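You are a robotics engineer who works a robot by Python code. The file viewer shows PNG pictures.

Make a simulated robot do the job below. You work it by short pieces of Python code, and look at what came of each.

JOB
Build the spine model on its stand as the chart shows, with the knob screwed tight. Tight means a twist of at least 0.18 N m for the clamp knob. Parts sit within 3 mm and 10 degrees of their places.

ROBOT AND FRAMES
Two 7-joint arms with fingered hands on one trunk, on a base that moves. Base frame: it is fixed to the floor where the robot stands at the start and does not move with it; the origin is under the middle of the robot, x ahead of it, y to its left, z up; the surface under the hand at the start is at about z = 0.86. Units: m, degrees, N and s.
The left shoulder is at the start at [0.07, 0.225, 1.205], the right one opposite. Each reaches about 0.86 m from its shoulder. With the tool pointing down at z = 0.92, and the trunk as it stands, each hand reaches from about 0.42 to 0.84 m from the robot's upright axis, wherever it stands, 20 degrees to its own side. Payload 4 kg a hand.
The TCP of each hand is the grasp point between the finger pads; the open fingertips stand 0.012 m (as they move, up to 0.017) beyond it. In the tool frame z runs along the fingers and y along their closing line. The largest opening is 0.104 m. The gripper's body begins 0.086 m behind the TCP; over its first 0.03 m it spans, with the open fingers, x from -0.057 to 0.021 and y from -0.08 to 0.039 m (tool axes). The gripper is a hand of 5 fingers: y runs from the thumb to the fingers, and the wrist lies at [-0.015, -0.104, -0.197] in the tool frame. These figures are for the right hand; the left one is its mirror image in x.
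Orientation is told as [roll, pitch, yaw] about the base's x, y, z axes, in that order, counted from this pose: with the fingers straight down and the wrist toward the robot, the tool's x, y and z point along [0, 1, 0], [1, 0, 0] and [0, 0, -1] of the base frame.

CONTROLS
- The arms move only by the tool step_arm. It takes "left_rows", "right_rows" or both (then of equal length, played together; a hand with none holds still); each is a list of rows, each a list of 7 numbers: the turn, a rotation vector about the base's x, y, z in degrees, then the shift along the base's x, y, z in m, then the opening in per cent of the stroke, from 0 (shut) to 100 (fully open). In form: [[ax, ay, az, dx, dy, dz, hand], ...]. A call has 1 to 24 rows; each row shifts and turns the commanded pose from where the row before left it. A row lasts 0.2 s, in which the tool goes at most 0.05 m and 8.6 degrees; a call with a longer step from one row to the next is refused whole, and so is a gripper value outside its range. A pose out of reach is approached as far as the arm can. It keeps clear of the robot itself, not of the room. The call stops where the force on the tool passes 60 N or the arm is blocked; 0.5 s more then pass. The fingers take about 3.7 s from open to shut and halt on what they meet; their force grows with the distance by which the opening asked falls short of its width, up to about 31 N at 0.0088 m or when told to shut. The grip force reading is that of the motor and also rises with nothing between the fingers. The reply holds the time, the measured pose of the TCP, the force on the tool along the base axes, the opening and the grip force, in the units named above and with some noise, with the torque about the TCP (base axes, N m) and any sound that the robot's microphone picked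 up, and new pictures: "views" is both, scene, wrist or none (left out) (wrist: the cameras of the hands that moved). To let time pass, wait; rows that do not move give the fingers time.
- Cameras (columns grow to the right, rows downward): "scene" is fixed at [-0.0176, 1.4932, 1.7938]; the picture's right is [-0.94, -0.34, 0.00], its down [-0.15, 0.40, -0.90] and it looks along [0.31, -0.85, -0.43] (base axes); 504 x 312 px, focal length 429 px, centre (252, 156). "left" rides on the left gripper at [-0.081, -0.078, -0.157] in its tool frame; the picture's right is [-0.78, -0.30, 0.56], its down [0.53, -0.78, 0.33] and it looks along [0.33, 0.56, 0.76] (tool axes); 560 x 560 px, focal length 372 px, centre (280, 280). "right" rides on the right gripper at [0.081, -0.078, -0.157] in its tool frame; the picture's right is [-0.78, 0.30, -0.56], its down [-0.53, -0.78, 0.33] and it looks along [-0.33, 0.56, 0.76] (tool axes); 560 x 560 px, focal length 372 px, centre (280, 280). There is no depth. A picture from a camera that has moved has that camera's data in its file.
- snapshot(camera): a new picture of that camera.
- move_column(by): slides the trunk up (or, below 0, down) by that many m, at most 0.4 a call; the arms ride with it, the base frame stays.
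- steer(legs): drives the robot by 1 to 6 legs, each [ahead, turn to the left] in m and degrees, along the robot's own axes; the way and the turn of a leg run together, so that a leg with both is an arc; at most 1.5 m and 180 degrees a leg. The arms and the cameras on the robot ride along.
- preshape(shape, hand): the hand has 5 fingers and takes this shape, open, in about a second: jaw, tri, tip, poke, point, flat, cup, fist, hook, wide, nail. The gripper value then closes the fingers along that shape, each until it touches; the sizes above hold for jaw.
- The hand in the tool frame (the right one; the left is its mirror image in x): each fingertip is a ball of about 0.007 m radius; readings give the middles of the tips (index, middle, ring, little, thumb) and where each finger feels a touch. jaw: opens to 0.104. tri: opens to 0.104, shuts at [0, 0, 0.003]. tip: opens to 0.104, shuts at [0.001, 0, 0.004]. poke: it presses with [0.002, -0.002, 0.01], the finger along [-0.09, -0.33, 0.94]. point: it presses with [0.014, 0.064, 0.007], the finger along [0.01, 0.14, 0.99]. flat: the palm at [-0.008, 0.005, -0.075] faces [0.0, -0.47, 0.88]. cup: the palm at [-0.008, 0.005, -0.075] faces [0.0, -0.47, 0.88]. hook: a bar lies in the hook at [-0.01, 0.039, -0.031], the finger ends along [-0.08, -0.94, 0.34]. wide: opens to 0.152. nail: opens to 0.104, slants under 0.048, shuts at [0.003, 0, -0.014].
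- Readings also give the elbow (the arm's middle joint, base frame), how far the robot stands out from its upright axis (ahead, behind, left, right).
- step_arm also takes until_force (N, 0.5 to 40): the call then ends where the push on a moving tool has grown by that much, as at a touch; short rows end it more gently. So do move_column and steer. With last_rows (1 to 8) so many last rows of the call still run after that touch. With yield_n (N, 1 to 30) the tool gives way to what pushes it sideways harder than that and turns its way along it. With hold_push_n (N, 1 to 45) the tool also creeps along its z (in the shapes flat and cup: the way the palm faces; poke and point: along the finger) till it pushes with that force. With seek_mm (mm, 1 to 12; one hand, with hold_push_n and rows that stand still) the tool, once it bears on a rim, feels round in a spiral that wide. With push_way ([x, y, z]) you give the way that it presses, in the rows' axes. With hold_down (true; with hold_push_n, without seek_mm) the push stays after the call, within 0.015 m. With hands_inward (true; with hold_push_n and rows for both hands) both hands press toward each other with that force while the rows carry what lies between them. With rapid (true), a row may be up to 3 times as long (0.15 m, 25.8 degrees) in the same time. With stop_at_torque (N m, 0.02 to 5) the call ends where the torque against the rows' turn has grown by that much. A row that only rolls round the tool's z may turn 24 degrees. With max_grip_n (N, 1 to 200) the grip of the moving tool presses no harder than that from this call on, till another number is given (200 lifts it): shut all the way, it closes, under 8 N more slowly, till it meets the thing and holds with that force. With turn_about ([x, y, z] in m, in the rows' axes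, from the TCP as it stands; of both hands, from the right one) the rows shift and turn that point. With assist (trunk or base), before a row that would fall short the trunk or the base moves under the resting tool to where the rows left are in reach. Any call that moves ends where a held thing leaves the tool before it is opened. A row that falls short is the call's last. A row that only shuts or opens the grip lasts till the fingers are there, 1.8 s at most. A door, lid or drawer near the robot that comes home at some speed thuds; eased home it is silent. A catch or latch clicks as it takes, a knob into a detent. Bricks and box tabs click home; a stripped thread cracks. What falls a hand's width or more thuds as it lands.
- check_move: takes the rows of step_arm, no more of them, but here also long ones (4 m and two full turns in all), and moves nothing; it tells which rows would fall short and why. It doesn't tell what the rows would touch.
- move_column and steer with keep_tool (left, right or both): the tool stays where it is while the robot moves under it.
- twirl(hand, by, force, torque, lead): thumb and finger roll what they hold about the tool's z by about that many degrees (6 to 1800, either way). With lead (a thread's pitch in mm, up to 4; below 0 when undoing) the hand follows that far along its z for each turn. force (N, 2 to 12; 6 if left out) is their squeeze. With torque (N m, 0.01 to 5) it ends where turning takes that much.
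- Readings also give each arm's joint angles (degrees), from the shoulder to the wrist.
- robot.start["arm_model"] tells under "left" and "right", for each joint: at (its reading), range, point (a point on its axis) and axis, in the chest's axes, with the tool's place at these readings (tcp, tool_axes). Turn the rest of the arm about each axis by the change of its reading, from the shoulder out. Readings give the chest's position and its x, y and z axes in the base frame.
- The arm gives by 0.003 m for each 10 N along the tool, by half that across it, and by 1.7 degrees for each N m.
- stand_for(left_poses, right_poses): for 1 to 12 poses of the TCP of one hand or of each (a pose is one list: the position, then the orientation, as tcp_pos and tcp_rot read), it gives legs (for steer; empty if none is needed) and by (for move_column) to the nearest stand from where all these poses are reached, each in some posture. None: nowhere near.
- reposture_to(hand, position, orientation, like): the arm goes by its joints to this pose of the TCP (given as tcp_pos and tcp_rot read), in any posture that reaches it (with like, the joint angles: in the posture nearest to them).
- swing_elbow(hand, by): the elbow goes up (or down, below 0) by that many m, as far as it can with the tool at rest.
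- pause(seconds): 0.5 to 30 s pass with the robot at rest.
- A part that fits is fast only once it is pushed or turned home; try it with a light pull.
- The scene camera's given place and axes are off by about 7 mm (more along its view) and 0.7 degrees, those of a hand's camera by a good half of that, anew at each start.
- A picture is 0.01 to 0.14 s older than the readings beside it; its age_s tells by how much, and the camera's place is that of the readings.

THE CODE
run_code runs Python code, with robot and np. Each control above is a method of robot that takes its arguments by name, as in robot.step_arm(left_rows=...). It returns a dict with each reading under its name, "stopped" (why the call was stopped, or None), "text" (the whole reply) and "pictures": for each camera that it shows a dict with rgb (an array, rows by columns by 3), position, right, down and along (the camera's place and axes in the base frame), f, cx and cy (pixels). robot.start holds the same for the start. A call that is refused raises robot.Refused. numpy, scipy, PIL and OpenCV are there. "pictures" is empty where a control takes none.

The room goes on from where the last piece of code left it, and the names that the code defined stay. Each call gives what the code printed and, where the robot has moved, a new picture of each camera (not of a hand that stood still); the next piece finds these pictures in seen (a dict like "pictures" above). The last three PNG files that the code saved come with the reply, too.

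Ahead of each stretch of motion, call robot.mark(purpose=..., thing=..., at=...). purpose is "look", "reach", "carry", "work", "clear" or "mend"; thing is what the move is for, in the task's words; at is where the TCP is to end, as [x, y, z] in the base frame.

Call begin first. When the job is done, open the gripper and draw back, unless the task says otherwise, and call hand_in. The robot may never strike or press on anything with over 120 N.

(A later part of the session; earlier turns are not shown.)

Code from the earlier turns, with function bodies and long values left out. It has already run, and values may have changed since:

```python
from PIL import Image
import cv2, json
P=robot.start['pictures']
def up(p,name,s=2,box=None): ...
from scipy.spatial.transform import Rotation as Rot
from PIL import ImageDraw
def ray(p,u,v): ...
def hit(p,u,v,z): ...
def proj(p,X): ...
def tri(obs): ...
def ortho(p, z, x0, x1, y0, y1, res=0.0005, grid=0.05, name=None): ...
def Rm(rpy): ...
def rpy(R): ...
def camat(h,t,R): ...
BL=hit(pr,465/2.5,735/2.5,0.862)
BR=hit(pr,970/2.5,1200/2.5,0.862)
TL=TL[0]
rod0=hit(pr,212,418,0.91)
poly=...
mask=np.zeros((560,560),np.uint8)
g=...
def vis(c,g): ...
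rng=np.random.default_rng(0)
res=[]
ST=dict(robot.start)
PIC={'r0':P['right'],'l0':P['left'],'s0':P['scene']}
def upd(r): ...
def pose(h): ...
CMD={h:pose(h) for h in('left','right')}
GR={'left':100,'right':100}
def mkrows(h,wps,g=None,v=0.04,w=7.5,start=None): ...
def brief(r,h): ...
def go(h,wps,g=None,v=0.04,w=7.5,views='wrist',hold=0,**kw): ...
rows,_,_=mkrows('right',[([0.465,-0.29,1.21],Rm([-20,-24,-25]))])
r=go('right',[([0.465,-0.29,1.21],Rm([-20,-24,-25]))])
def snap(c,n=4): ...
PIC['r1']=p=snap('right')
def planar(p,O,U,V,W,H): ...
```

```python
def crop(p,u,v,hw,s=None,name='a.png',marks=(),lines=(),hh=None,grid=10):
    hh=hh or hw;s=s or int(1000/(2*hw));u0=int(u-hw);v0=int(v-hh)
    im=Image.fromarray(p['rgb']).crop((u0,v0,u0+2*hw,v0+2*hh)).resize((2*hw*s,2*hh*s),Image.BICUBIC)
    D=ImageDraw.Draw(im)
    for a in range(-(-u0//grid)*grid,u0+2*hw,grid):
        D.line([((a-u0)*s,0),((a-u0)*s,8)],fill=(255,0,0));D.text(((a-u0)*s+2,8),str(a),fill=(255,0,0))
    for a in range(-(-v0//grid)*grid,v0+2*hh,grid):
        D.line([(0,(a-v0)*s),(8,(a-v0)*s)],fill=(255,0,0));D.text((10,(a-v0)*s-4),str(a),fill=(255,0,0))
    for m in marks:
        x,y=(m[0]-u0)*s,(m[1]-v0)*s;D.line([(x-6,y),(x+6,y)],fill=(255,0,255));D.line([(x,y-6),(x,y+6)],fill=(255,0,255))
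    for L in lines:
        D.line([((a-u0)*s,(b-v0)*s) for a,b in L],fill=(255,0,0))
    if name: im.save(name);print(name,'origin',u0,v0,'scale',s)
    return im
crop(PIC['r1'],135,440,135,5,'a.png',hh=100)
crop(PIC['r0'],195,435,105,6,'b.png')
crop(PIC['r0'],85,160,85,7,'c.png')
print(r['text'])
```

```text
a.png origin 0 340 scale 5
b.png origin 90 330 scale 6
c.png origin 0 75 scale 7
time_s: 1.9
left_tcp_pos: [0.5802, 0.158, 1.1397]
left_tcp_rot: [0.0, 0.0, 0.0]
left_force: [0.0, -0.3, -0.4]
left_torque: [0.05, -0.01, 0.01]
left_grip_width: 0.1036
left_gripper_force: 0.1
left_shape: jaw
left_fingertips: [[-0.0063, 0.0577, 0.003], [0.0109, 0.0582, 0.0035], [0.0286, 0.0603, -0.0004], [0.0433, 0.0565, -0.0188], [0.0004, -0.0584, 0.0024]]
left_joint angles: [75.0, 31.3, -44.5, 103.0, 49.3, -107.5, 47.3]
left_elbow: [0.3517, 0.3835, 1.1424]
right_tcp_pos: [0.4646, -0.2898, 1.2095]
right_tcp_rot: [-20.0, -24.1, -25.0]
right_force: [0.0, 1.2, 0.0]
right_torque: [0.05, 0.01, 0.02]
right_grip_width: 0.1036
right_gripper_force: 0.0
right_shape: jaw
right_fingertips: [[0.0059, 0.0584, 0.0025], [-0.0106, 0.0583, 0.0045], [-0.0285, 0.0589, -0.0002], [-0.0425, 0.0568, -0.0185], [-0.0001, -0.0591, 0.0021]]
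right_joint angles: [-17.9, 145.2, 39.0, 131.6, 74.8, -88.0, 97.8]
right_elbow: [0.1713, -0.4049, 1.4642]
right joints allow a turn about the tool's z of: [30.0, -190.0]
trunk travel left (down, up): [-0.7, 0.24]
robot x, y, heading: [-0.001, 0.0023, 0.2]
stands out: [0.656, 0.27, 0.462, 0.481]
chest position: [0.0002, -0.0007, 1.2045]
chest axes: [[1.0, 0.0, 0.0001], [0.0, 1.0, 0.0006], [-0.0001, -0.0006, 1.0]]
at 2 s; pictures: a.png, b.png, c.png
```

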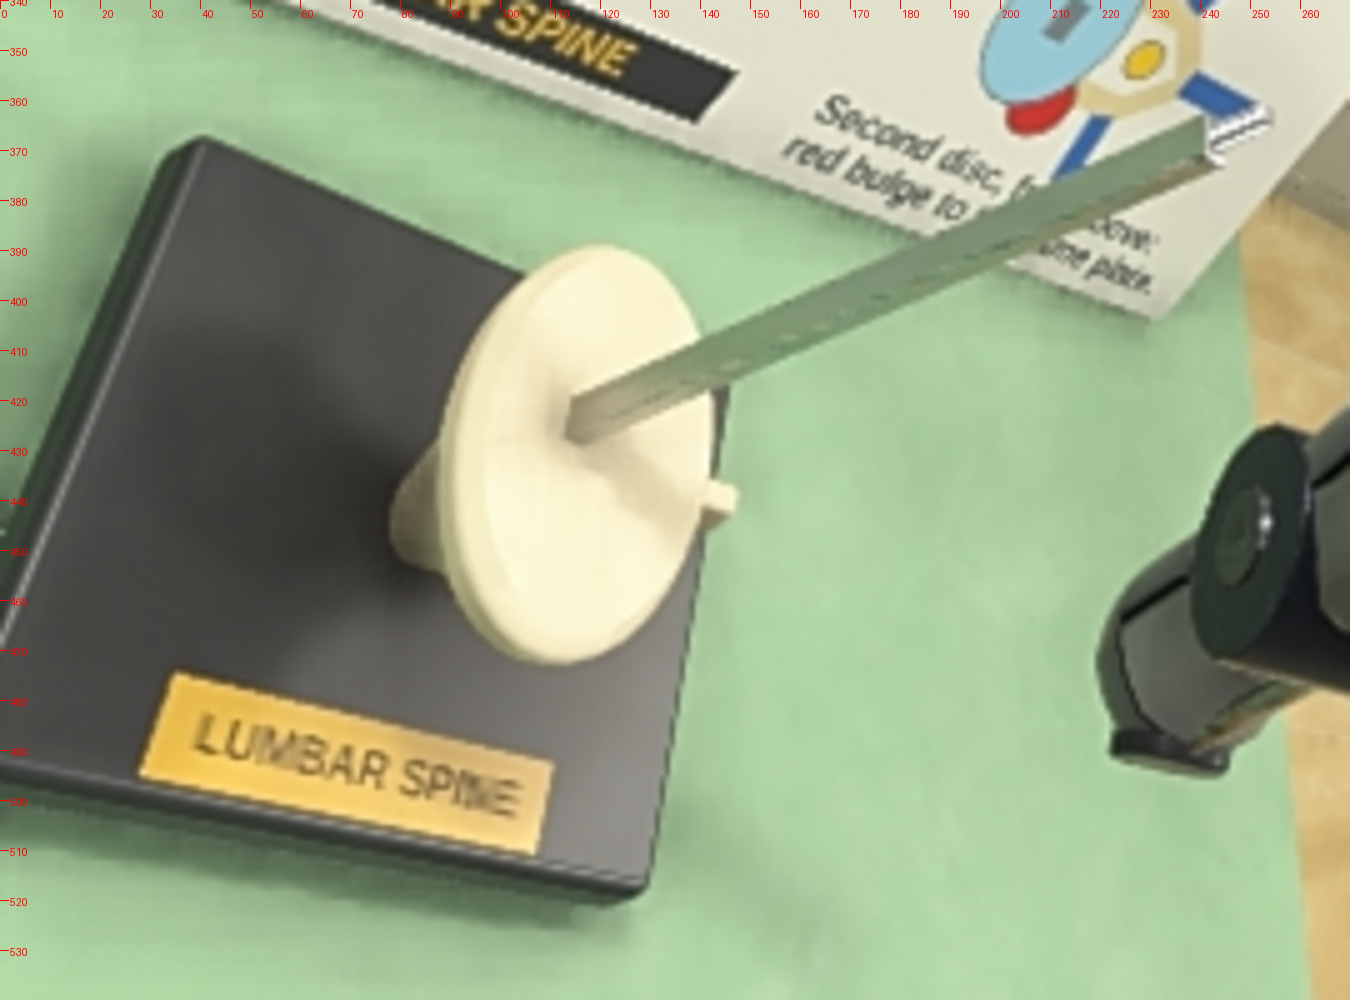

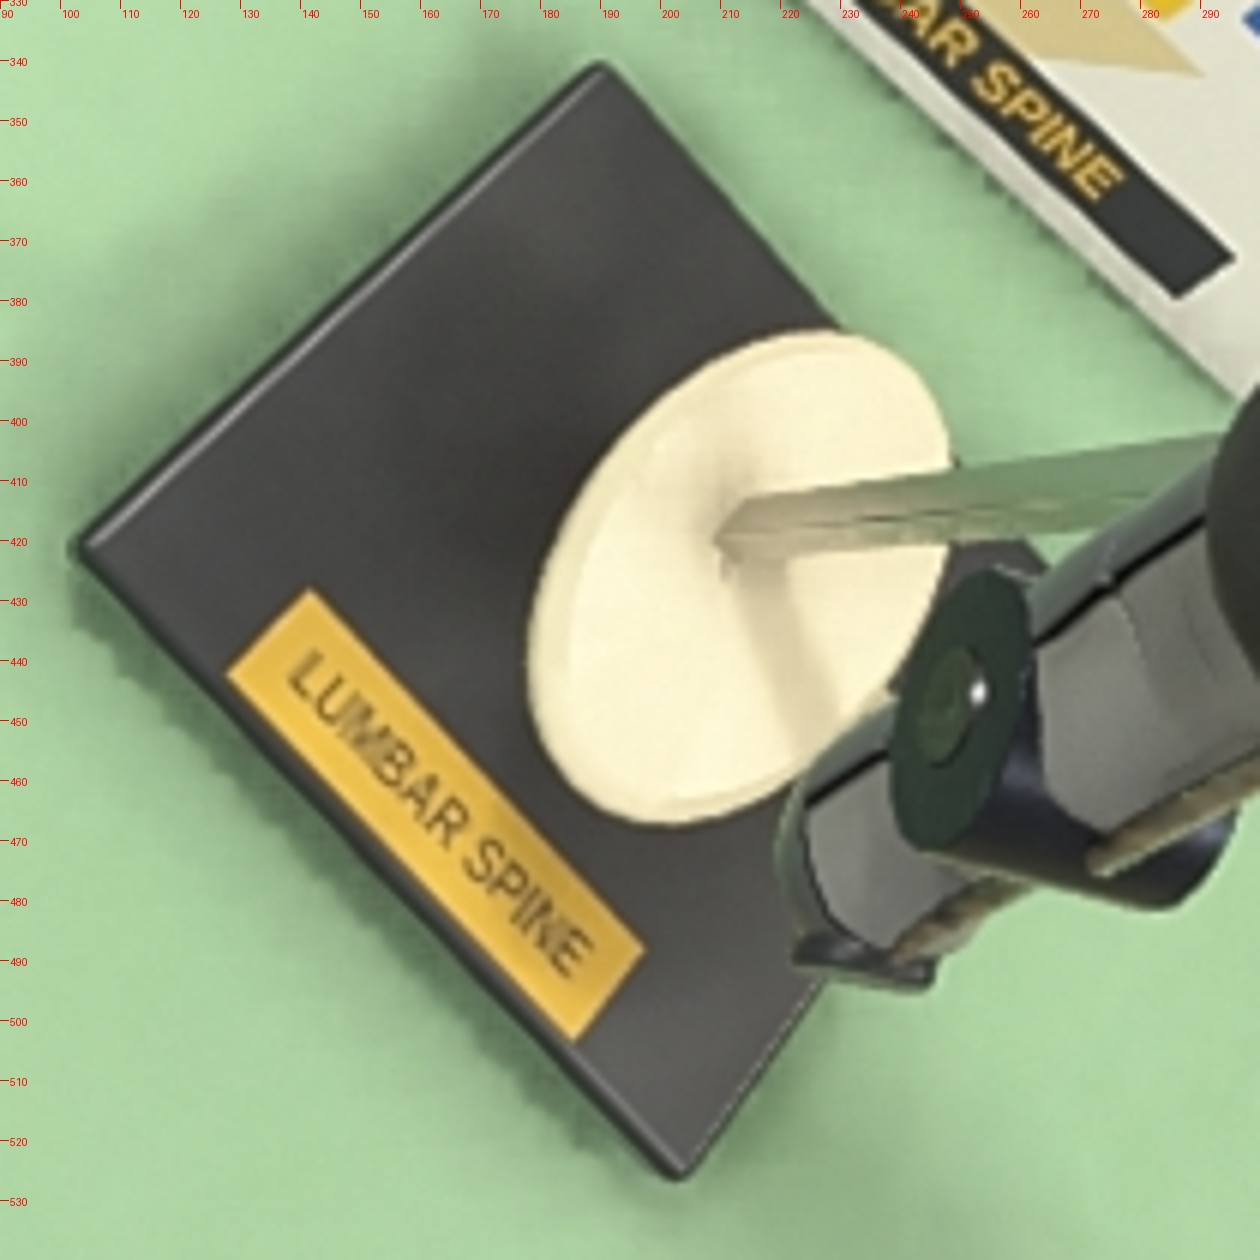

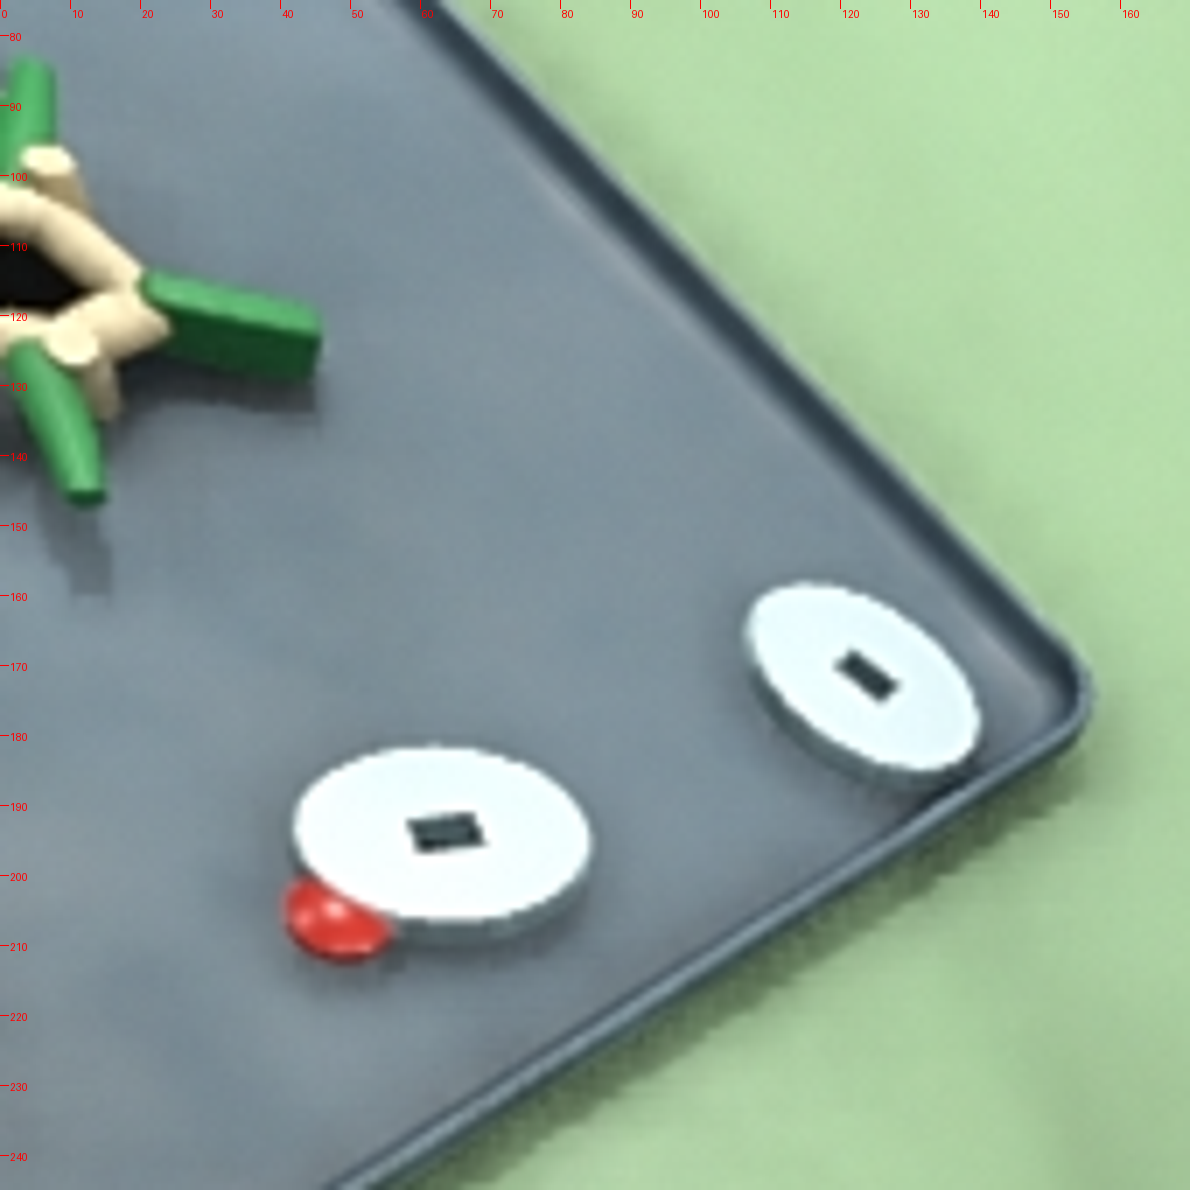

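```python
r0,r1=PIC['r0'],PIC['r1']
def A1(x,y):return ('r1',x/5,340+y/5)
def A0(x,y):return ('r0',90+x/6,330+y/6)
OBS={'np_bl':[A1(174,671),A0(310,588)],'np_fl':[A1(138,775),A0(226,675)],'np_fr':[A1(535,855),A0(574,1044)],'np_br':[A1(554,764),A0(646,950)],
'ch1':[A1(739,72),A0(1237,257)],'ch2':[A1(698,124),A0(1177,300)],'rodc':[A1(566,436),A0(714,540)]}
for k,o in OBS.items():
    X,e=tri([(PIC[n],u,v) for n,u,v in o]);print(k,X.round(4),e)
AM=robot.start['arm_model']
def fk(h,q,full=False):
    m=AM[h];R=np.eye(3);t=np.zeros(3);ax=[];pt=[]
    for i in range(7):
        a=np.array(m['axis'][i]);a=a/np.linalg.norm(a);p=np.array(m['point'][i])
        ax.append(R@a);pt.append(R@p+t)
        th=np.radians(q[i]-m['at'][i]);K=np.array([[0,-a[2],a[1]],[a[2],0,-a[0]],[-a[1],a[0],0]])
        Ri=np.eye(3)+np.sin(th)*K+(1-np.cos(th))*K@K
        t=t+R@(p-Ri@p);R=R@Ri
    T=R@np.array(m['tcp'])+t;RR=R@np.array(m['tool_axes']).T
    return (T,RR,np.array(ax),np.array(pt)) if full else (T,RR)
T,RR=fk('right',ST['right_joint angles']);print(T+[0,0,1.205],rpy(RR))
def ik(h,t,R,q0,it=60,margin=3):
    lim=np.array(AM[h]['range']);q=np.array(q0,float)
    for k in range(it):
        T,RR,ax,pt=fk(h,q,True)
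        e=np.r_[t-T,0.2*Rot.from_matrix(R@RR.T).as_rotvec()]
        if np.linalg.norm(e)<3e-4:return q,True
        J=np.vstack([np.cross(ax,T-pt).T,0.2*ax.T])
        free=np.ones(7,bool)
        for _ in range(3):
            Jf=J*free;dq=np.degrees(Jf.T@np.linalg.solve(Jf@Jf.T+1e-4*np.eye(6),e))
            bad=((q<=lim[:,0]+margin+1e-6)&(dq<0))|((q>=lim[:,1]-margin-1e-6)&(dq>0))
            if not bad.any():break
            free&=~bad
        dq*=min(1,20/max(1e-9,abs(dq).max()));q=np.clip(q+dq,lim[:,0]+margin,lim[:,1]-margin)
    return q,False
def tochest(t,R,base):
    x,y,hd,z=base;B=Rot.from_euler('z',hd,degrees=True).as_matrix()
    return B.T@(np.array(t)-[x,y,z]),B.T@R
def Rt(yaw,tilt=0,h='right',pitch=0):
    # tilt: about the closing line, index side up
    return Rot.from_euler('z',yaw,degrees=True).as_matrix()@Rm([tilt if h=='right' else -tilt,pitch,0])
print(Rt(0,25))
for h in AM: 
    pt=np.array(AM[h]['point']);print(np.linalg.norm(pt[3]-pt[1]),np.linalg.norm(pt[5]-pt[3]))
```

```text
np_bl [ 0.476  -0.3702  0.8834] [array([ 0. , -1.9]), array([-0.7,  1.7])]
np_fl [ 0.4587 -0.364   0.8829] [array([ 0. , -1.8]), array([-0.7,  1.6])]
np_fr [ 0.427  -0.45    0.8826] [array([-0.2, -1.6]), array([-0.6,  1.7])]
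np_br [ 0.4442 -0.4565  0.8827] [array([-0.2, -1.7]), array([-0.6,  1.8])]
ch1 [ 0.6164 -0.5282  0.8939] [array([ 0.1, -1.1]), array([-0.5,  1.2])]
ch2 [ 0.6059 -0.5252  0.8785] [array([ 0.1, -1.4]), array([-0.5,  1.4])]
rodc [ 0.5007 -0.4148  0.9432] [array([-0. , -1.3]), array([-0.5,  1.4])]
[ 0.46440639 -0.28930435  1.21021105] [-20.2210198  -24.14064189 -24.89668356]
[[ 0.          1.          0.        ]
 [ 0.90630779  0.          0.42261826]
 [ 0.42261826  0.         -0.90630779]]
0.3306046127929857 0.31056458265552433
0.33062031093083194 0.31063410952437276
at 2 s; pictures: none, as the robot has not moved
```

```python
for z in (0.943,1.09,1.10,1.11,1.12): print(z,proj(r1,[0.503,-0.418,z]))
def seeds(h,n=6,seed=0):
    rg=np.random.default_rng(seed);lim=np.array(AM[h]['range'])
    return [np.array(AM['left']['at']),np.array(AM['right']['at']),np.array([30,70,0,80,90,-60,0])]+[rg.uniform(lim[:,0],lim[:,1]) for _ in range(n)]
def feas(h,t,R,base,n=3,q0=None):
    tc,Rc=tochest(t,R,base)
    w=tc+Rc@np.array([-.015 if h=='right' else .015,-.104,-.197]);sh=np.array(AM[h]['point'][1])
    if np.linalg.norm(w-sh)>0.635:return None
    for s in ([q0] if q0 is not None else [])+seeds(h,n):
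        q,ok=ik(h,tc,Rc,s,40)
        if ok:return q
def yr(h,t,base,tilt=25):
    s='';q=None
    for y in range(-180,180,15):
        q=feas(h,t,Rt(y,tilt,h),base,q0=q);s+=('|' if y%90==0 else '')+('#' if q is not None else '.')
    return s
locs={'rodlo':[.503,-.418,.95],'rodhi':[.503,-.418,1.13],'blue':[.76,.088,.885],'purple':[.61,.008,.885],'yellow':[.67,.178,.885],'green':[.695,-.04,.885],'dA':[.75,-.193,.875],'dFar':[.835,.183,.875],'dL':[.73,.226,.875],'dM':[.78,.02,.875]}
import time;t0=time.time()
for base in [(0,0,0,1.205),(0,0,0,1.1),(0,0,0,1.44),(0.09,-0.02,-13,1.205)]:
    print(base)
    for k,t in locs.items(): print('%7s'%k,'R',yr('right',t,base),'  L',yr('left',t,base))
print(time.time()-t0)
```

```text
0.943 [115.34677397 423.61552039]
1.09 [223.68581144 375.60343549]
1.1 [232.11564573 371.86762678]
1.11 [240.70133292 368.0627495 ]
1.12 [249.44723552 364.18687033]
(0, 0, 0, 1.205)
  rodlo R |####.#|######|######|######   L |......|......|......|......
  rodhi R |....##|######|######|......   L |......|......|......|......
   blue R |......|.....#|......|......   L |......|.....#|######|......
 purple R |.....#|######|######|......   L |......|.#####|######|#.....
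 yellow R |......|....##|##....|......   L |......|...###|######|###...
  green R |......|######|###...|......   L |......|....##|######|......
     dA R |......|######|##....|......   L |......|......|......|......
   dFar R |......|......|......|......   L |......|......|......|......
     dL R |......|......|......|......   L |......|.....#|######|##....
     dM R |......|....##|......|......   L |......|......|.###..|......
(0, 0, 0, 1.1)
  rodlo R |###..#|######|######|#.....   L |......|......|......|......
  rodhi R |....##|######|#####.|......   L |......|......|......|......
   blue R |......|....##|#.....|......   L |......|.....#|######|......
 purple R |......|######|######|......   L |......|.#####|######|#.....
 yellow R |......|....##|###...|......   L |......|...###|######|###...
  green R |......|######|####..|......   L |......|...###|######|......
     dA R |......|######|##....|......   L |......|......|......|......
   dFar R |......|......|......|......   L |......|......|..##..|......
     dL R |......|......|......|......   L |......|.....#|######|##....
     dM R |......|...###|#.....|......   L |......|......|#####.|......
(0, 0, 0, 1.44)
  rodlo R |######|######|####..|......   L |......|......|......|......
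  rodhi R |######|######|######|######   L |......|......|......|......
   blue R |......|......|......|......   L |......|......|......|......
 purple R |......|..####|##....|......   L |......|....##|#####.|......
 yellow R |......|......|......|......   L |......|......|######|......
  green R |......|......|......|......   L |......|......|......|......
     dA R |......|......|......|......   L |......|......|......|......
   dFar R |......|......|......|......   L |......|......|......|......
     dL R |......|......|......|......   L |......|......|......|......
     dM R |......|......|......|......   L |......|......|......|......
(0.09, -0.02, -13, 1.205)
  rodlo R |######|######|######|######   L |......|.#####|......|......
  rodhi R |######|######|######|##....   L |......|.#####|......|......
   blue R |......|.....#|#.....|......   L |......|..####|######|####..
 purple R |......|.#####|######|......   L |######|######|######|....##
 yellow R |......|......|.#....|......   L |######|######|######|######
  green R |......|.#####|####..|......   L |......|######|######|#.....
     dA R |.....#|######|###...|......   L |......|...###|#####.|......
   dFar R |......|......|......|......   L |......|....##|######|###...
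     dL R |......|......|......|......   L |......|.#####|######|######
     dM R |......|....##|#.....|......   L |......|..####|######|##....
7.959448337554932
at 2 s; pictures: none, as the robot has not moved
```

```python
ROD=np.array([.503,-.418])
def chk(h,wps,base=(0,0,0,1.205),start=None):
    t,R=start or CMD[h];rows=[]
    for t1,R1 in wps:
        t1,R1=tochest(t1,R1,base);t1=t1+[0,0,1.205]
        rows.append([*map(float,Rot.from_matrix(R1@R.T).as_rotvec(degrees=True)),*map(float,t1-t),50]);t,R=t1,R1
    return robot.check_move(**{h+'_rows':rows})
def seq(p,y0,y1,zl,tilt=27):
    p=np.array(p);hi=np.r_[ROD,1.155]
    return [([.55,-.2,1.15],Rt(0,tilt)),(p+[0,0,.08],Rt(y0,tilt)),(p,Rt(y0,tilt)),(p+[0,0,.06],Rt(y0,tilt))]+[(np.r_[p[:2]+(ROD-p[:2])*a,p[2]+.06+(1.155-p[2]-.06)*min(1,a*1.3)],Rt(y0+(y1-y0)*a,tilt)) for a in (.25,.5,.75,1)]+[(np.r_[ROD,1.05],Rt(y1,tilt)),(np.r_[ROD,zl],Rt(y1,tilt))]
t0=time.time()
for base in [(0.1,0.017,20,1.205),(0.1,0.017,20,1.3)]:
  for nm,y0,y1 in [('blue',-22,160),('blue',-22,-200),('dA',-2,70),('dA',-2,-110),('dFar',3,-20)]:
    c=chk('right',seq(locs[nm],y0,y1,.96),base);print(base,nm,y0,y1,'\n   ',c['text'].split('right fingertips')[0])
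print(c.keys(),time.time()-t0)
s=snap('scene');PIC['s1']=s
crop(s,300,90,40,12,'a.png',marks=[proj(s,r1['position'])+[5,1]])
crop(s,380,270,90,5,'b.png',hh=42,lines=[proj(s,np.array([[.27*np.cos(a),.27*np.sin(a),z] for a in np.linspace(0,6.3,60)]))+[5,1] for z in (.2,.3)])
```

```text
(0.1, 0.017, 20, 1.205) blue -22 160 
    right hand would fall short: row 7, 8, 9, 10 (row 7: joint 3, 6 at its end (1 is at the shoulder); short by 0.004 m and 1.0 degrees; another posture of the arm reaches the last pose; with assist the robot looks for a place from which the rows are in reach)

(0.1, 0.017, 20, 1.205) blue -22 -200 
    right hand would fall short: row 6, 7, 8, 9, 10 (row 6: joint 6, 7 at its end (1 is at the shoulder); short by 0.118 m and 34.0 degrees; another posture of the arm reaches the last pose; with assist the robot looks for a place from which the rows are in reach)

(0.1, 0.017, 20, 1.205) dA -2 70 
    every row is in reach

(0.1, 0.017, 20, 1.205) dA -2 -110 
    right hand would fall short: row 9, 10 (row 9: joint 4 at its end (1 is at the shoulder); short by 0.042 m and 0.0 degrees; another posture of the arm reaches the last pose; with assist the robot looks for a place from which the rows are in reach)

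(0.1, 0.017, 20, 1.205) dFar 3 -20 
    every row is in reach

(0.1, 0.017, 20, 1.3) blue -22 160 
    right hand would fall short: row 1, 2, 8, 9 (row 1: joint 4 at its end (1 is at the shoulder); short by 0.115 m and 30.0 degrees; another posture of the arm reaches the last pose; with assist the robot looks for a place from which the rows are in reach)

(0.1, 0.017, 20, 1.3) blue -22 -200 
    right hand would fall short: row 1, 2, 6, 7, 8, 9, 10 (row 1: joint 4 at its end (1 is at the shoulder); short by 0.115 m and 30.0 degrees; another posture of the arm reaches the last pose; with assist the robot looks for a place from which the rows are in reach)

(0.1, 0.017, 20, 1.3) dA -2 70 
    right hand would fall short: row 1, 2 (row 1: joint 4 at its end (1 is at the shoulder); short by 0.115 m and 30.0 degrees; another posture of the arm reaches the last pose; with assist the robot looks for a place from which the rows are in reach)

(0.1, 0.017, 20, 1.3) dA -2 -110 
    right hand would fall short: row 1, 2, 7, 8, 9 (row 1: joint 4 at its end (1 is at the shoulder); short by 0.115 m and 30.0 degrees; another posture of the arm reaches the last pose; with assist the robot looks for a place from which the rows are in reach)

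(0.1, 0.017, 20, 1.3) dFar 3 -20 
    right hand would fall short: row 1, 2 (row 1: joint 4 at its end (1 is at the shoulder); short by 0.115 m and 30.0 degrees; another posture of the arm reaches the last pose; with assist the robot looks for a place from which the rows are in reach)

dict_keys(['stopped', 'text', 'right hand would fall short', 'right fingertips at the last pose, as now bent (base frame)', 'pictures']) 9.53981900215149
a.png origin 260 50 scale 12
b.png origin 290 228 scale 5
at 2 s; pictures: scene, a.png, b.png
```

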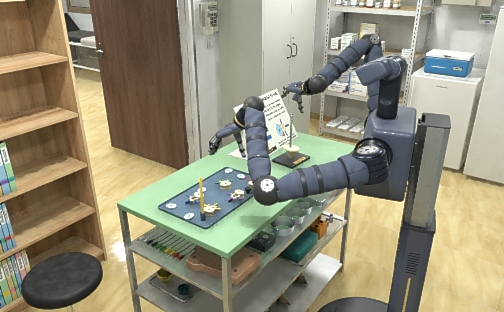

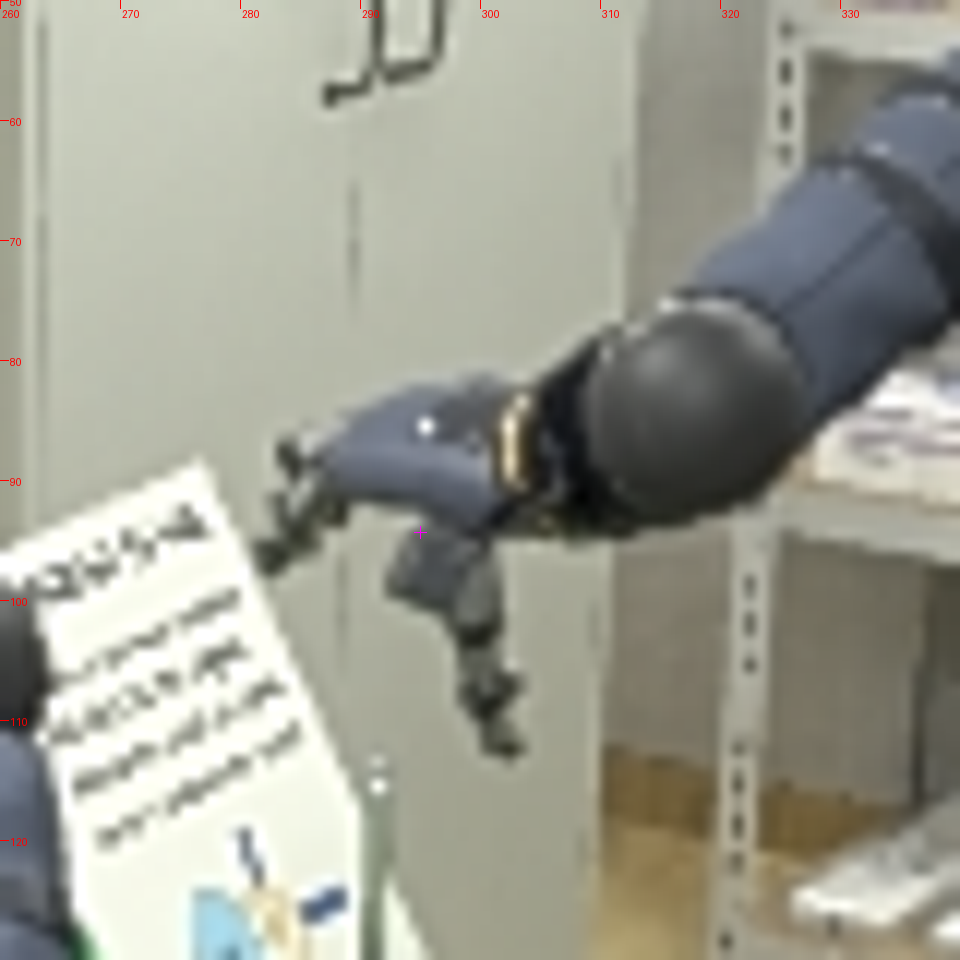

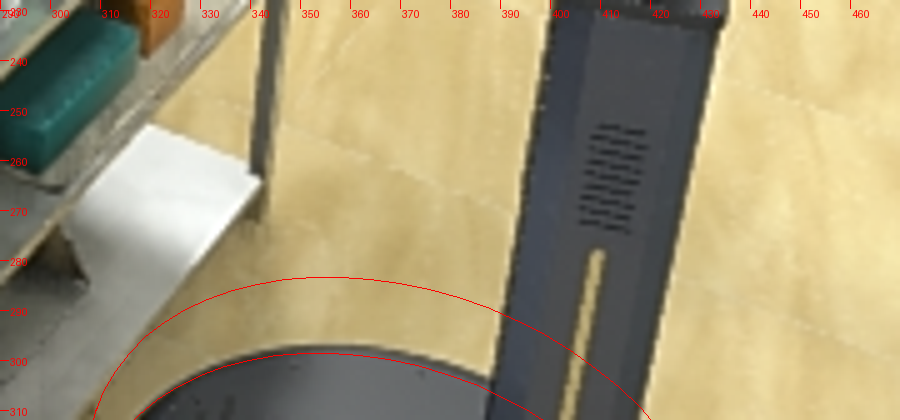

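```python
np.set_printoptions(precision=4,suppress=True,linewidth=200)
for h in('right','left'):
    T,RR,ax,pt=fk(h,np.zeros(7),True);print(T,'\n',RR,'\n',ax,'\n',pt)
```

```text
[ 0.0347 -0.2098 -0.8602] 
 [[-0.0002  0.7988 -0.6015]
 [ 1.      0.0002 -0.0001]
 [ 0.0001 -0.6015 -0.7988]] 
 [[ 0.     -1.      0.0001]
 [-1.     -0.     -0.0002]
 [ 0.0002  0.     -1.    ]
 [ 0.0001 -1.     -0.    ]
 [ 0.0003  0.     -1.    ]
 [ 0.0002 -1.     -0.    ]
 [ 0.0003  0.     -1.    ]] 
 [[ 0.0698 -0.1549  0.0001]
 [ 0.0698 -0.2249  0.0001]
 [ 0.0698 -0.2249 -0.0989]
 [ 0.0898 -0.2249 -0.3299]
 [ 0.0698 -0.2249 -0.4291]
 [ 0.0699 -0.2248 -0.6399]
 [ 0.0699 -0.2248 -0.6949]]
[ 0.0347  0.2101 -0.8602] 
 [[ 0.0002  0.7988 -0.6016]
 [ 1.     -0.0001  0.0001]
 [-0.     -0.6016 -0.7988]] 
 [[ 0.     -1.      0.0001]
 [ 1.      0.      0.0001]
 [-0.0002  0.      1.    ]
 [-0.0001 -1.      0.    ]
 [-0.0003  0.      1.    ]
 [-0.0002 -1.     -0.    ]
 [-0.0003  0.      1.    ]] 
 [[ 0.0698  0.1551  0.0001]
 [ 0.0698  0.2251  0.0001]
 [ 0.0698  0.2251 -0.0989]
 [ 0.0899  0.2251 -0.3299]
 [ 0.0699  0.2251 -0.4291]
 [ 0.0699  0.2251 -0.6398]
 [ 0.0699  0.2251 -0.6948]]
at 2 s; pictures: none, as the robot has not moved
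```

```python
T00,RR00,_,pt00=fk('right',np.zeros(7),True);SH=pt00[1];WT=RR00.T@(pt00[5]-T00)
LIM=np.array(AM['right']['range'])
def Ry(a):
    c,s=np.cos(a),np.sin(a);return np.array([[c,0,s],[0,1,0],[-s,0,c]])
PSI=np.radians(np.arange(-60,241,4))
def aik(t,R,base,branch=-1):
    t,R=tochest(t,R,base);W=t+R@WT-SH;d=np.linalg.norm(W)
    l1,l2=.3306,.3106;c=(d*d-l1*l1-l2*l2)/(2*l1*l2)
    if abs(c)>=1:return None
    q4=np.arccos(c)+np.arctan2(.02,.33)+np.arctan2(.02,.31)
    E0=np.array([.02,0,-.33]);W0=E0+Ry(-q4)@np.array([-.02,0,-.31]);u0=W0/np.linalg.norm(W0);e0=E0-u0*(E0@u0);e0/=np.linalg.norm(e0)
    F0=np.stack([u0,e0,np.cross(u0,e0)],1)
    u=W/d;dn=np.array([0,0,-1.]);dn=dn-u*(dn@u);dn/=np.linalg.norm(dn);out=np.cross(dn,u)
    e=np.cos(PSI)[:,None]*dn+np.sin(PSI)[:,None]*out
    F=np.stack([np.broadcast_to(u,e.shape),e,np.cross(u,e)],2);Rs=F@F0.T
    a=Rot.from_matrix(Rs).as_euler('YXZ',degrees=True)
    qa=-a;qb=-np.stack([a[:,0]+180,180-a[:,1],a[:,2]+180],1);qb=(qb+180)%360-180
    def mg(q,L):return np.minimum(q-L[:,0],L[:,1]-q).min(1)
    qs=np.where((mg(qa,LIM[:3])>=mg(qb,LIM[:3]))[:,None],qa,qb)
    Rw=np.transpose(Rs@Ry(-q4),(0,2,1))@R@RR00.T
    b=-Rot.from_matrix(Rw).as_euler('ZYZ',degrees=True)
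    if branch>0:b=(np.stack([b[:,0]+180,-b[:,1],b[:,2]+180],1)+180)%360-180
    q=np.c_[qs,np.full(len(PSI),np.degrees(q4)),b]
    return q,mg(q,LIM),Rs@E0+SH
def best(t,R,base,branch=-1):
    o=aik(np.array(t,float),R,base,branch)
    if o is None:return -99,0,None
    q,m,E=o;i=m.argmax();return round(m[i]),round(np.degrees(PSI[i])),q[i].round()
q,m,E=aik(*CMD['right'],(0,0,0,1.205));i=np.abs(q-ST['right_joint angles']).sum(1).argmin();print(q[i],np.degrees(PSI[i]),E[i])
def psis(t,R,base,branch=-1):
    o=aik(np.array(t,float),R,base,branch)
    if o is None:return 'far'
    return ''.join('#' if x>10 else '+' if x>2 else '.' for x in o[1])
for base in [(0.1,0.017,20,1.205),(0.1,0.017,20,1.32),(0.1,0.017,20,1.44),(0.1,0.008,10,1.35)]:
    print(base)
    for t,R in seq(locs['blue'],-22,160,.965)[1:]: print(psis(t,R,base),best(t,R,base))
    for y in(-20,70):
        for z in (.95,1.14): print(psis(np.r_[ROD,z],Rt(y,27),base),best(np.r_[ROD,z],Rt(y,27),base),y,z)
```

```text
[ 101.5618   49.8318  -72.1674  131.4894   46.2253 -130.7124   72.9566] 84.0 [ 0.2914 -0.4648  0.0517]
(0.1, 0.017, 20, 1.205)
..........+++###################################++.......................... (43, 96, array([ 88.,  40., -99., 101.,  41., -70., 125.]))
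.........+++####################################++.......................... (47, 88, array([ 71.,  39., -91.,  96.,  29., -68., 124.]))
..........++####################################++.......................... (44, 92, array([ 82.,  40., -95., 100.,  37., -71., 123.]))
..............++++################################.+++..............+++++... (34, 44, array([ 29.,  46.,  -9., 110.,  65., -81.,  32.]))
........................+++################++.........+........+++######+++. (33, 84, array([ 88.,  81., -80.,  93., 131., -80., -28.]))
..........................................++++++................++++++...... (7, 204, array([ 139.,   12.,  130.,   83., -157., -108., -144.]))
.................................................+++++...++++............... (7, 144, array([  -4.,  139.,  -25.,   98.,  136., -108., -145.]))
++...........................................+++######+++..++++...........++ (17, 144, array([ -12.,  130.,  -25.,  102.,  131.,  -96., -139.]))
++.........................................++############+++..+.........++## (25, 140, array([ -22.,  119.,  -19.,  100.,  124.,  -90., -134.]))
.................++############+++......++++++++..########################## (22, 32, array([-28.,  20.,  80., 122.,  69., -92.,  10.])) -20 0.95
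.....................++######+++++++............................++########## (23, 220, array([144.,  17.,  80., 121., -97., -86., -93.])) -20 1.14
...............................++++############+++..........++#############+ (25, 108, array([ 78., 108., -98.,  83., 139., -88., -76.])) 70 0.95
...................................+++++###+++..............+++##+++++...... (12, 192, array([ 156.,   33.,  111.,   82., -152., -103., -122.])) 70 1.14
(0.1, 0.017, 20, 1.32)
.........+++####################################++.......................... (48, 84, array([ 64.,  37., -86.,  93.,  23., -67., 122.]))
........+++#####################################++.......................... (54, 72, array([ 48.,  32., -74.,  82.,  12., -61., 117.]))
.........+++####################################++.......................... (49, 80, array([ 59.,  36., -82.,  91.,  20., -66., 120.]))
....++++#####################################+..+.+++++...............+++++. (39, 36, array([ 15.,  34.,  -3., 105.,  55., -74.,  19.]))
.......................+++###################++.......++++........+++######+ (41, 84, array([ 40.,  77., -43.,  93., 122., -74., -35.]))
.....................................++++#######+++............+++#######+++ (17, 216, array([ 123.,   11.,  129.,   87., -146.,  -98., -153.]))
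++...........................................+++######++++.++++..........+++ (18, 144, array([ -13.,  129.,  -25.,  102.,  131.,  -95., -139.]))
+++.......................................++##############+++...........++## (27, 144, array([ -30.,  120.,  -17.,   99.,  125.,  -85., -134.]))
#+++....................................++###+.++#######+++++++.........++## (16, 116, array([  90.,   84., -124.,   92.,  101.,  -99., -125.]))
..........++++####################++...++++####.############################ (32, 28, array([-22.,   9.,  74., 112.,  60., -83.,  -8.])) -20 0.95
...................+++########++...............................++########### (20, 36, array([-34.,  31.,  86., 124.,  77., -95.,  21.])) -20 1.14
.............................+++##########+.++###++.........++++++++++###### (22, 88, array([-41.,  64.,  33.,  73., 116., -93., -76.])) 70 0.95
.................................+++##########+++...........++##########++++ (21, 204, array([ 139.,   39.,  115.,   85., -143.,  -94., -134.])) 70 1.14
(0.1, 0.017, 20, 1.44)
........+++####################################+++.......................... (52, 72, array([ 45.,  29., -75.,  76.,   8., -56., 119.]))
.....+++++####################################+++........................... (45, 76, array([ 44.,  22., -81.,  58.,   3., -44., 127.]))
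.......++++####################################+++.......................... (50, 72, array([ 44.,  27., -75.,  72.,   6., -53., 120.]))
....++++#######################################+.......................+++++ (52, 40, array([  9.,  32.,  -8.,  92.,  55., -57.,   8.]))
....................+++#######################+......................+++#### (46, 84, array([ 26.,  67., -38.,  84., 116., -69., -45.]))
...................................+++######+.++##+++.............++++####++ (21, 108, array([  92.,   78., -115.,   82.,  130.,  -94.,  -88.]))
+++......................................+++##############+++..........++### (29, 144, array([ -34.,  118.,  -15.,   98.,  124.,  -84., -134.]))
##+++..................................+++#####+........................+++# (21, 120, array([  78.,   81., -117.,   88.,  101.,  -94., -127.]))
####++++............................+++############+......................++ (31, 128, array([  59.,   71., -110.,   75.,  102.,  -84., -131.]))
#######################################++++................##............... (34, 48, array([-32.,  11.,  56.,  95.,  69., -56., -17.])) -20 0.95
...............+++##############+++....++++++###.########################### (25, 32, array([-27.,  16.,  76., 119.,  65., -87.,   3.])) -20 1.14
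........................++++#####################++......................... (34, 108, array([-14.,  67., -15.,  52., 128., -81., -94.])) 70 0.95
...............................+++##############++..........++############## (28, 108, array([  92.,  106., -115.,   80.,  136.,  -85.,  -78.])) 70 1.14
(0.1, 0.008, 10, 1.35)
..........++++##################################+++......................... (43, 80, array([ 63.,  20., -88.,  78.,  22., -61., 118.]))
.........++++###################################++.......................... (38, 80, array([ 57.,  15., -90.,  65.,  16., -51., 121.]))
..........++++##################################+++......................... (42, 80, array([ 62.,  19., -89.,  75.,  20., -59., 119.]))
.......+++#####################################++........................... (50, 44, array([ 30.,  33., -28.,  94.,  56., -63.,  21.]))
.....................+++#####################++......................++####+ (43, 84, array([ 64.,  60., -70.,  84., 121., -72., -37.]))
....................................++++#####++++++................+++###+++ (17, 112, array([ 112.,   60., -129.,   80.,  142.,  -98.,  -85.]))
............................................+++######+++................+++# (17, 136, array([ -38.,  127.,    7.,   96.,  128.,  -98., -131.]))
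++.......................................+++#+.++++++#+++...............+++# (12, 116, array([ 105.,   68., -134.,   92.,  109., -103., -123.]))
+++....................................+++#####++........................+++ (20, 120, array([  85.,   64., -124.,   83.,  105.,  -95., -126.]))
+++++++++############################+++++++++##...++##########++++++++++++# (33, 28, array([-19.,  12.,  55., 111.,  55., -75.,  -5.])) -20 0.95
..................++#############################.####++++++++############## (17, 32, array([-20.,  32.,  65., 127.,  68., -94.,  22.])) -20 1.14
...........................+++##################++....................+++### (35, 104, array([ 10.,  76., -35.,  69., 129., -80., -80.])) 70 0.95
...............................+++############++...........++++##########+++ (24, 100, array([ 57.,  95., -68.,  84., 137., -91., -65.])) 70 1.14
at 2 s; pictures: none, as the robot has not moved
```

```python
tests=[('dFar3',locs['dFar'],3),('dFar-87',locs['dFar'],-87),('dFar-55',locs['dFar'],-55),('dL30',locs['dL'],30),('dL-5',locs['dL'],-5),('dM',locs['dM'],-18),('dA',locs['dA'],-2),('hern',[.675,-.16,.875],52),('green',locs['green'],40),('yellow',locs['yellow'],-5),('purple',locs['purple'],-15),('nerve',[.672,.222,1.04],0),('nervehi',[.49,-.445,1.32],-20),('hi-20',np.r_[ROD,1.15],-20),('hi70',np.r_[ROD,1.15],70),('hi160',np.r_[ROD,1.15],160),('lo160',np.r_[ROD,.96],160),('hi-110',np.r_[ROD,1.15],-110)]
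for base in [(0.1,0.017,20,1.43),(0.1,0.022,25,1.43),(0.1,0.027,30,1.43),(0.1,0.022,25,1.36)]:
    print(base)
    for n,t,y in tests:print('%8s'%n,psis(t,Rt(y,27),base),best(t,Rt(y,27),base))
```

```text
4.,  -85., -100.]))
   hi-20 ................+++#############++......++++++##.########################### (23, 32, array([-27.,  18.,  78., 121.,  67., -90.,   6.]))
    hi70 ...............................+++##############++..........++############## (27, 108, array([  86.,  107., -108.,   82.,  137.,  -86.,  -77.]))
   hi160 +++.......................................++##############+++..........+++## (28, 144, array([ -33.,  119.,  -15.,   98.,  124.,  -84., -134.]))
   lo160 ####+++.............................+++############+......................++ (31, 128, array([  61.,   72., -111.,   76.,  103.,  -84., -131.]))
  hi-110 ....+++++++++++++++++..............++++++......+++++++++++++++++++++++++++++ (4, -36, array([ 28., -18.,  70., 140., -44., -81.,  44.]))
(0.1, 0.022, 25, 1.43)
   dFar3 far (-99, 0, None)
 dFar-87 far (-99, 0, None)
 dFar-55 far (-99, 0, None)
    dL30 +++++#####################################+...+##++..................+++++++ (30, 40, array([ 40.,   7., -42.,  32.,  68., -26.,  -6.]))
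    dL-5 ......+++++#####################################++.......................... (36, 80, array([ 49.,  13., -89.,  49.,   7., -35., 122.]))
      dM ..+++++#######################################++.......................+++++ (58, 72, array([ 30.,  35., -59.,  66.,   2., -36., 112.]))
      dA ######################################################+....................+ (63, 64, array([ -0.,  41.,  -7.,  65.,  73., -26.,   3.]))
    hern ############################################+.......++++...................+ (46, 52, array([ 12.,  37.,  -4.,  48.,  89., -68., -60.]))
   green ###########################################+....+###+....................++# (61, 60, array([ 15.,  38., -24.,  63.,  90., -45., -32.]))
  yellow .......++++##################################++............................. (49, 72, array([ 39.,  26., -81.,  74.,  -2., -47., 122.]))
  purple ........+++################################+++.............................. (45, 32, array([-12.,  22., -19.,  99., -14., -44.,  86.]))
   nerve ..........++####################################++.......................... (50, 60, array([ 43.,  27., -66.,  94.,  13., -64.,  99.]))
 nervehi .....................++####++....................................++######### (25, 224, array([ 144.,   34.,   74.,  116.,  -94.,  -90., -101.]))
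   hi-20 ................+++############+++............++..++######################## (26, 36, array([-33.,  15.,  85., 118.,  71., -88.,   4.]))
    hi70 ................................+++#############++..........+++############# (26, 108, array([  87.,  114., -109.,   80.,  136.,  -89.,  -79.]))
   hi160 #+++......................................++################+++.........++## (31, 144, array([ -17.,  116.,  -33.,  100.,  122.,  -84., -135.]))
   lo160 #####+++............................+++############+.....................+++ (33, 132, array([  53.,   78., -106.,   77.,  103.,  -82., -132.]))
  hi-110 ++++++++++++++++++++++++.......+++++++++++......++++++++++++++++++++++++++++ (3, -60, array([ 53., -14.,  95., 141., -41., -66.,  21.]))
(0.1, 0.027, 30, 1.43)
   dFar3 ##################################################.+..................++#### (17, -60, array([ 49.,  -4.,  64.,  19., -11., -20., -16.]))
 dFar-87 far (-99, 0, None)
 dFar-55 far (-99, 0, None)
    dL30 ++++#######################################+.#####++..................++++++ (41, 56, array([ 38.,  19., -52.,  43.,  69., -23.,   8.]))
    dL-5 .....+++++#####################################++........................... (45, 80, array([ 46.,  22., -85.,  57.,   5., -38., 124.]))
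      dM +++++++#######################################++........................++#+ (62, 68, array([ 20.,  39., -45.,  70.,   1., -37., 108.]))
      dA ###########################################.###########+.................... (62, 96, array([ -4.,  57., -27.,  66.,  99.,  -9.,   2.]))
    hern ############################################++.......+##+................... (49, 64, array([  4.,  43.,  -3.,  51.,  99., -65., -62.]))
   green ###########################################+....+###++....................++ (64, 64, array([  6.,  42., -17.,  66.,  92., -44., -33.]))
  yellow .......++++##################################++............................. (53, 64, array([ 29.,  30., -66.,  79.,  -5., -48., 116.]))
  purple .........+++################################++.............................. (42, 32, array([-18.,  20., -10., 102., -13., -42.,  83.]))
   nerve .........+++###################################++........................... (45, 40, array([ 25.,  24., -40.,  99.,   5., -68.,  83.]))
 nervehi .....................++###+++.....................................+++######+ (20, 224, array([ 150.,   40.,   66.,  113.,  -95.,  -92., -101.]))
   hi-20 .................++############++.................++++++#################### (29, 224, array([ 137.,   57.,   92.,  115.,  -76.,  -83., -120.]))
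    hi70 .................................+++############+++..........++############# (26, 112, array([  84.,  120., -109.,   78.,  138.,  -89.,  -84.]))
   hi160 ##++......................................++##################++........++## (31, 144, array([   1.,  115.,  -52.,  100.,  119.,  -84., -137.]))
   lo160 ######+++...........................+++#############+....................+++ (37, 140, array([  50.,   83., -109.,   78.,  107.,  -77., -135.]))
  hi-110 +++++++++++++++++++++++++++++++++++.+++++++.......++++++++++++++++++++++++++ (3, -60, array([ 54.,  -5., 102., 141., -37., -68.,  15.]))
(0.1, 0.022, 25, 1.36)
   dFar3 +++++############################################++...................++++++ (37, 52, array([ 47.,  15., -51.,  39.,  34., -29.,  56.]))
 dFar-87 far (-99, 0, None)
 dFar-55 far (-99, 0, None)
    dL30 ....+++++########################################++...................+..... (47, 88, array([ 57.,  24., -90.,  55.,  71., -18.,  40.]))
    dL-5 ........++++####################################++.......................... (44, 84, array([ 56.,  21., -92.,  67.,  15., -45., 121.]))
      dM .....++++#######################################++.....................+++.. (63, 68, array([ 29.,  41., -52.,  81.,   9., -46., 103.]))
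      dA ##############################################+.+##+.....................+++ (64, 88, array([ -1.,  60., -23.,  80.,  65., -19.,  36.]))
    hern ++++++++++###################################+......+....................++# (56, 76, array([  8.,  54., -20.,  66., 108., -59., -49.]))
   green +###########################################+...+#+.....................++## (66, 64, array([ 13.,  46., -23.,  78.,  86., -47., -18.]))
  yellow ........+++###################################++............................ (54, 72, array([ 43.,  31., -79.,  88.,   5., -56., 117.]))
  purple .........+++################################+++............................. (32, 12, array([-16.,   9.,  -4., 112.,  -6., -53.,  60.]))
   nerve ..........+++###################################++.......................... (43, 68, array([ 55.,  31., -72., 101.,  22., -71., 103.]))
 nervehi .....................+++#+++++...................................++#######++ (20, 220, array([ 150.,   26.,   68.,  113., -101.,  -92.,  -91.]))
   hi-20 ...................++#########++......................++++++++++++########## (22, 40, array([-40.,  23.,  90., 122.,  79., -90.,  14.]))
    hi70 .................................+++###########++...........+++##########+++ (22, 108, array([ 72., 117., -91.,  83., 141., -93., -76.]))
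   hi160 +++........................................+++###########++++++..........++# (24, 144, array([  -7.,  123.,  -38.,  103.,  126.,  -90., -138.]))
   lo160 ###+++.................................++######..+++++++++..............++## (24, 124, array([  68.,   87., -112.,   88.,  101.,  -91., -129.]))
  hi-110 ............................................................................ (-1, -60, array([ 58.,  -8.,  84., 145., -52., -76.,  15.]))
at 2 s; pictures: none, as the robot has not moved
```

```python
def seq(p,y0,y1,zl,tilt=27):
    p=np.array(p)
    return [([.66,-.25,1.15],Rt(10,tilt)),(p+[0,0,.08],Rt(y0,tilt)),(p,Rt(y0,tilt)),(p+[0,0,.06],Rt(y0,tilt))]+[(np.r_[p[:2]+(ROD-p[:2])*a,p[2]+.06+(1.15-p[2]-.06)*min(1,a*1.3)],Rt(y0+(y1-y0)*a,tilt)) for a in (.25,.5,.75,1)]+[(np.r_[ROD,1.05],Rt(y1,tilt)),(np.r_[ROD,zl],Rt(y1,tilt))]
locs['red']=[.59,-.13,.885];locs['hern']=[.675,-.16,.875]
for base in [(0.1,0.022,25,1.38),(0.07,0.015,25,1.38),(0.08,0.02,28,1.43)]:
  print(base)
  for nm,y0,y1 in [('blue',-22,160),('purple',-15,160),('dA',-2,70),('dFar',3,-20),('green',40,-20),('dL',30,70),('red',0,-20)]:
    c=chk('right',seq(locs[nm],y0,y1,.96),base);print('  ',nm,y0,y1,c['text'].split('right fingertips')[0][:170].strip())
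```

```text
(0.1, 0.022, 25, 1.38)
   blue -22 160 every row is in reach
   purple -15 160 right hand would fall short: row 10 (row 10: joint 1 at its end (1 is at the shoulder); short by 0.004 m and 0.0 degrees; another posture of the arm reaches the last pose
   dA -2 70 every row is in reach
   dFar 3 -20 every row is in reach
   green 40 -20 every row is in reach
   dL 30 70 every row is in reach
   red 0 -20 every row is in reach
(0.07, 0.015, 25, 1.38)
   blue -22 160 right hand would fall short: row 8, 9 (row 8: joint 6 at its end (1 is at the shoulder); short by 0.08 m and 26.0 degrees; another posture of the arm reaches the last pos
   purple -15 160 every row is in reach
   dA -2 70 every row is in reach
   dFar 3 -20 right hand would fall short: row 3 (row 3: the arm is stretched; short by 0.021 m and 0.0 degrees; another posture of the arm reaches the last pose; with assist the robot
   green 40 -20 every row is in reach
   dL 30 70 every row is in reach
   red 0 -20 every row is in reach
(0.08, 0.02, 28, 1.43)
   blue -22 160 every row is in reach
   purple -15 160 right hand would fall short: row 8, 10 (row 8: joint 1, 6 at its end (1 is at the shoulder); short by 0.034 m and 13.0 degrees; another posture of the arm reaches the las
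   dA -2 70 every row is in reach
   dFar 3 -20 right hand would fall short: row 3 (row 3: the arm is stretched; short by 0.029 m and 0.0 degrees; another posture of the arm reaches the last pose; with assist the robot
   green 40 -20 every row is in reach
   dL 30 70 every row is in reach
   red 0 -20 every row is in reach
at 2 s; pictures: scene
```

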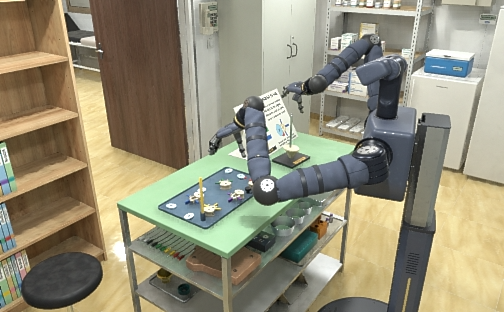

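```python
s=PIC['s1'];off=np.array([5,1])
leg=hit(s,*(np.array([341.3,272.5])-off),0);print('leg',leg)
for z in(.05,.08,.1,.15,.2):
    a=hit(s,*(np.array([342,264])-off),z);b=hit(s,*(np.array([310,302])-off),z);d=(b-a)[:2];d/=np.linalg.norm(d);n=np.array([d[1],-d[0]])
    print(z,a,b,n,n@a[:2])
for u,v in[(110+592/5,60+968/5),(110+38/5,60+715/5),(110+1235/5,60+432/5)]:print(hit(s,u-5,v-1,.865))
print(hit(P['left'],292,539,.865),hit(P['left'],559,541,.865))
n=np.array([np.cos(np.radians(-14)),np.sin(np.radians(-14))]);print(n@leg[:2])
tt=np.array([-n[1],n[0]])
crop(s,310,230,90,6,'a.png',hh=82,lines=[proj(s,np.array([np.r_[n*.397+tt*a,z] for a in(-.75,.47)]))+off for z in(0,.08,.865)])
```

```text
leg [ 0.2148 -0.6726  0.    ]
0.05 [ 0.2182 -0.6929  0.05  ] [ 0.3283 -0.3079  0.05  ] [ 0.9614 -0.2751] 0.40034570281736936
0.08 [ 0.2141 -0.6553  0.08  ] [ 0.3224 -0.2769  0.08  ] [ 0.9614 -0.2751] 0.3861004044698883
0.1 [ 0.2114 -0.6302  0.1   ] [ 0.3184 -0.2562  0.1   ] [ 0.9614 -0.2751] 0.376603538904901
0.15 [ 0.2046 -0.5675  0.15  ] [ 0.3085 -0.2046  0.15  ] [ 0.9614 -0.2751] 0.35286137499243253
0.2 [ 0.1979 -0.5048  0.2   ] [ 0.2986 -0.1529  0.2   ] [ 0.9614 -0.2751] 0.3291192110799639
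[0.4844 0.4083 0.865 ]
[1.0482 0.2608 0.865 ]
[ 0.202  -0.6666  0.865 ]
[0.5056 0.3688 0.865 ] [0.439  0.1167 0.865 ]
0.37108966051430087
a.png origin 220 148 scale 6
at 2 s; pictures: a.png
```

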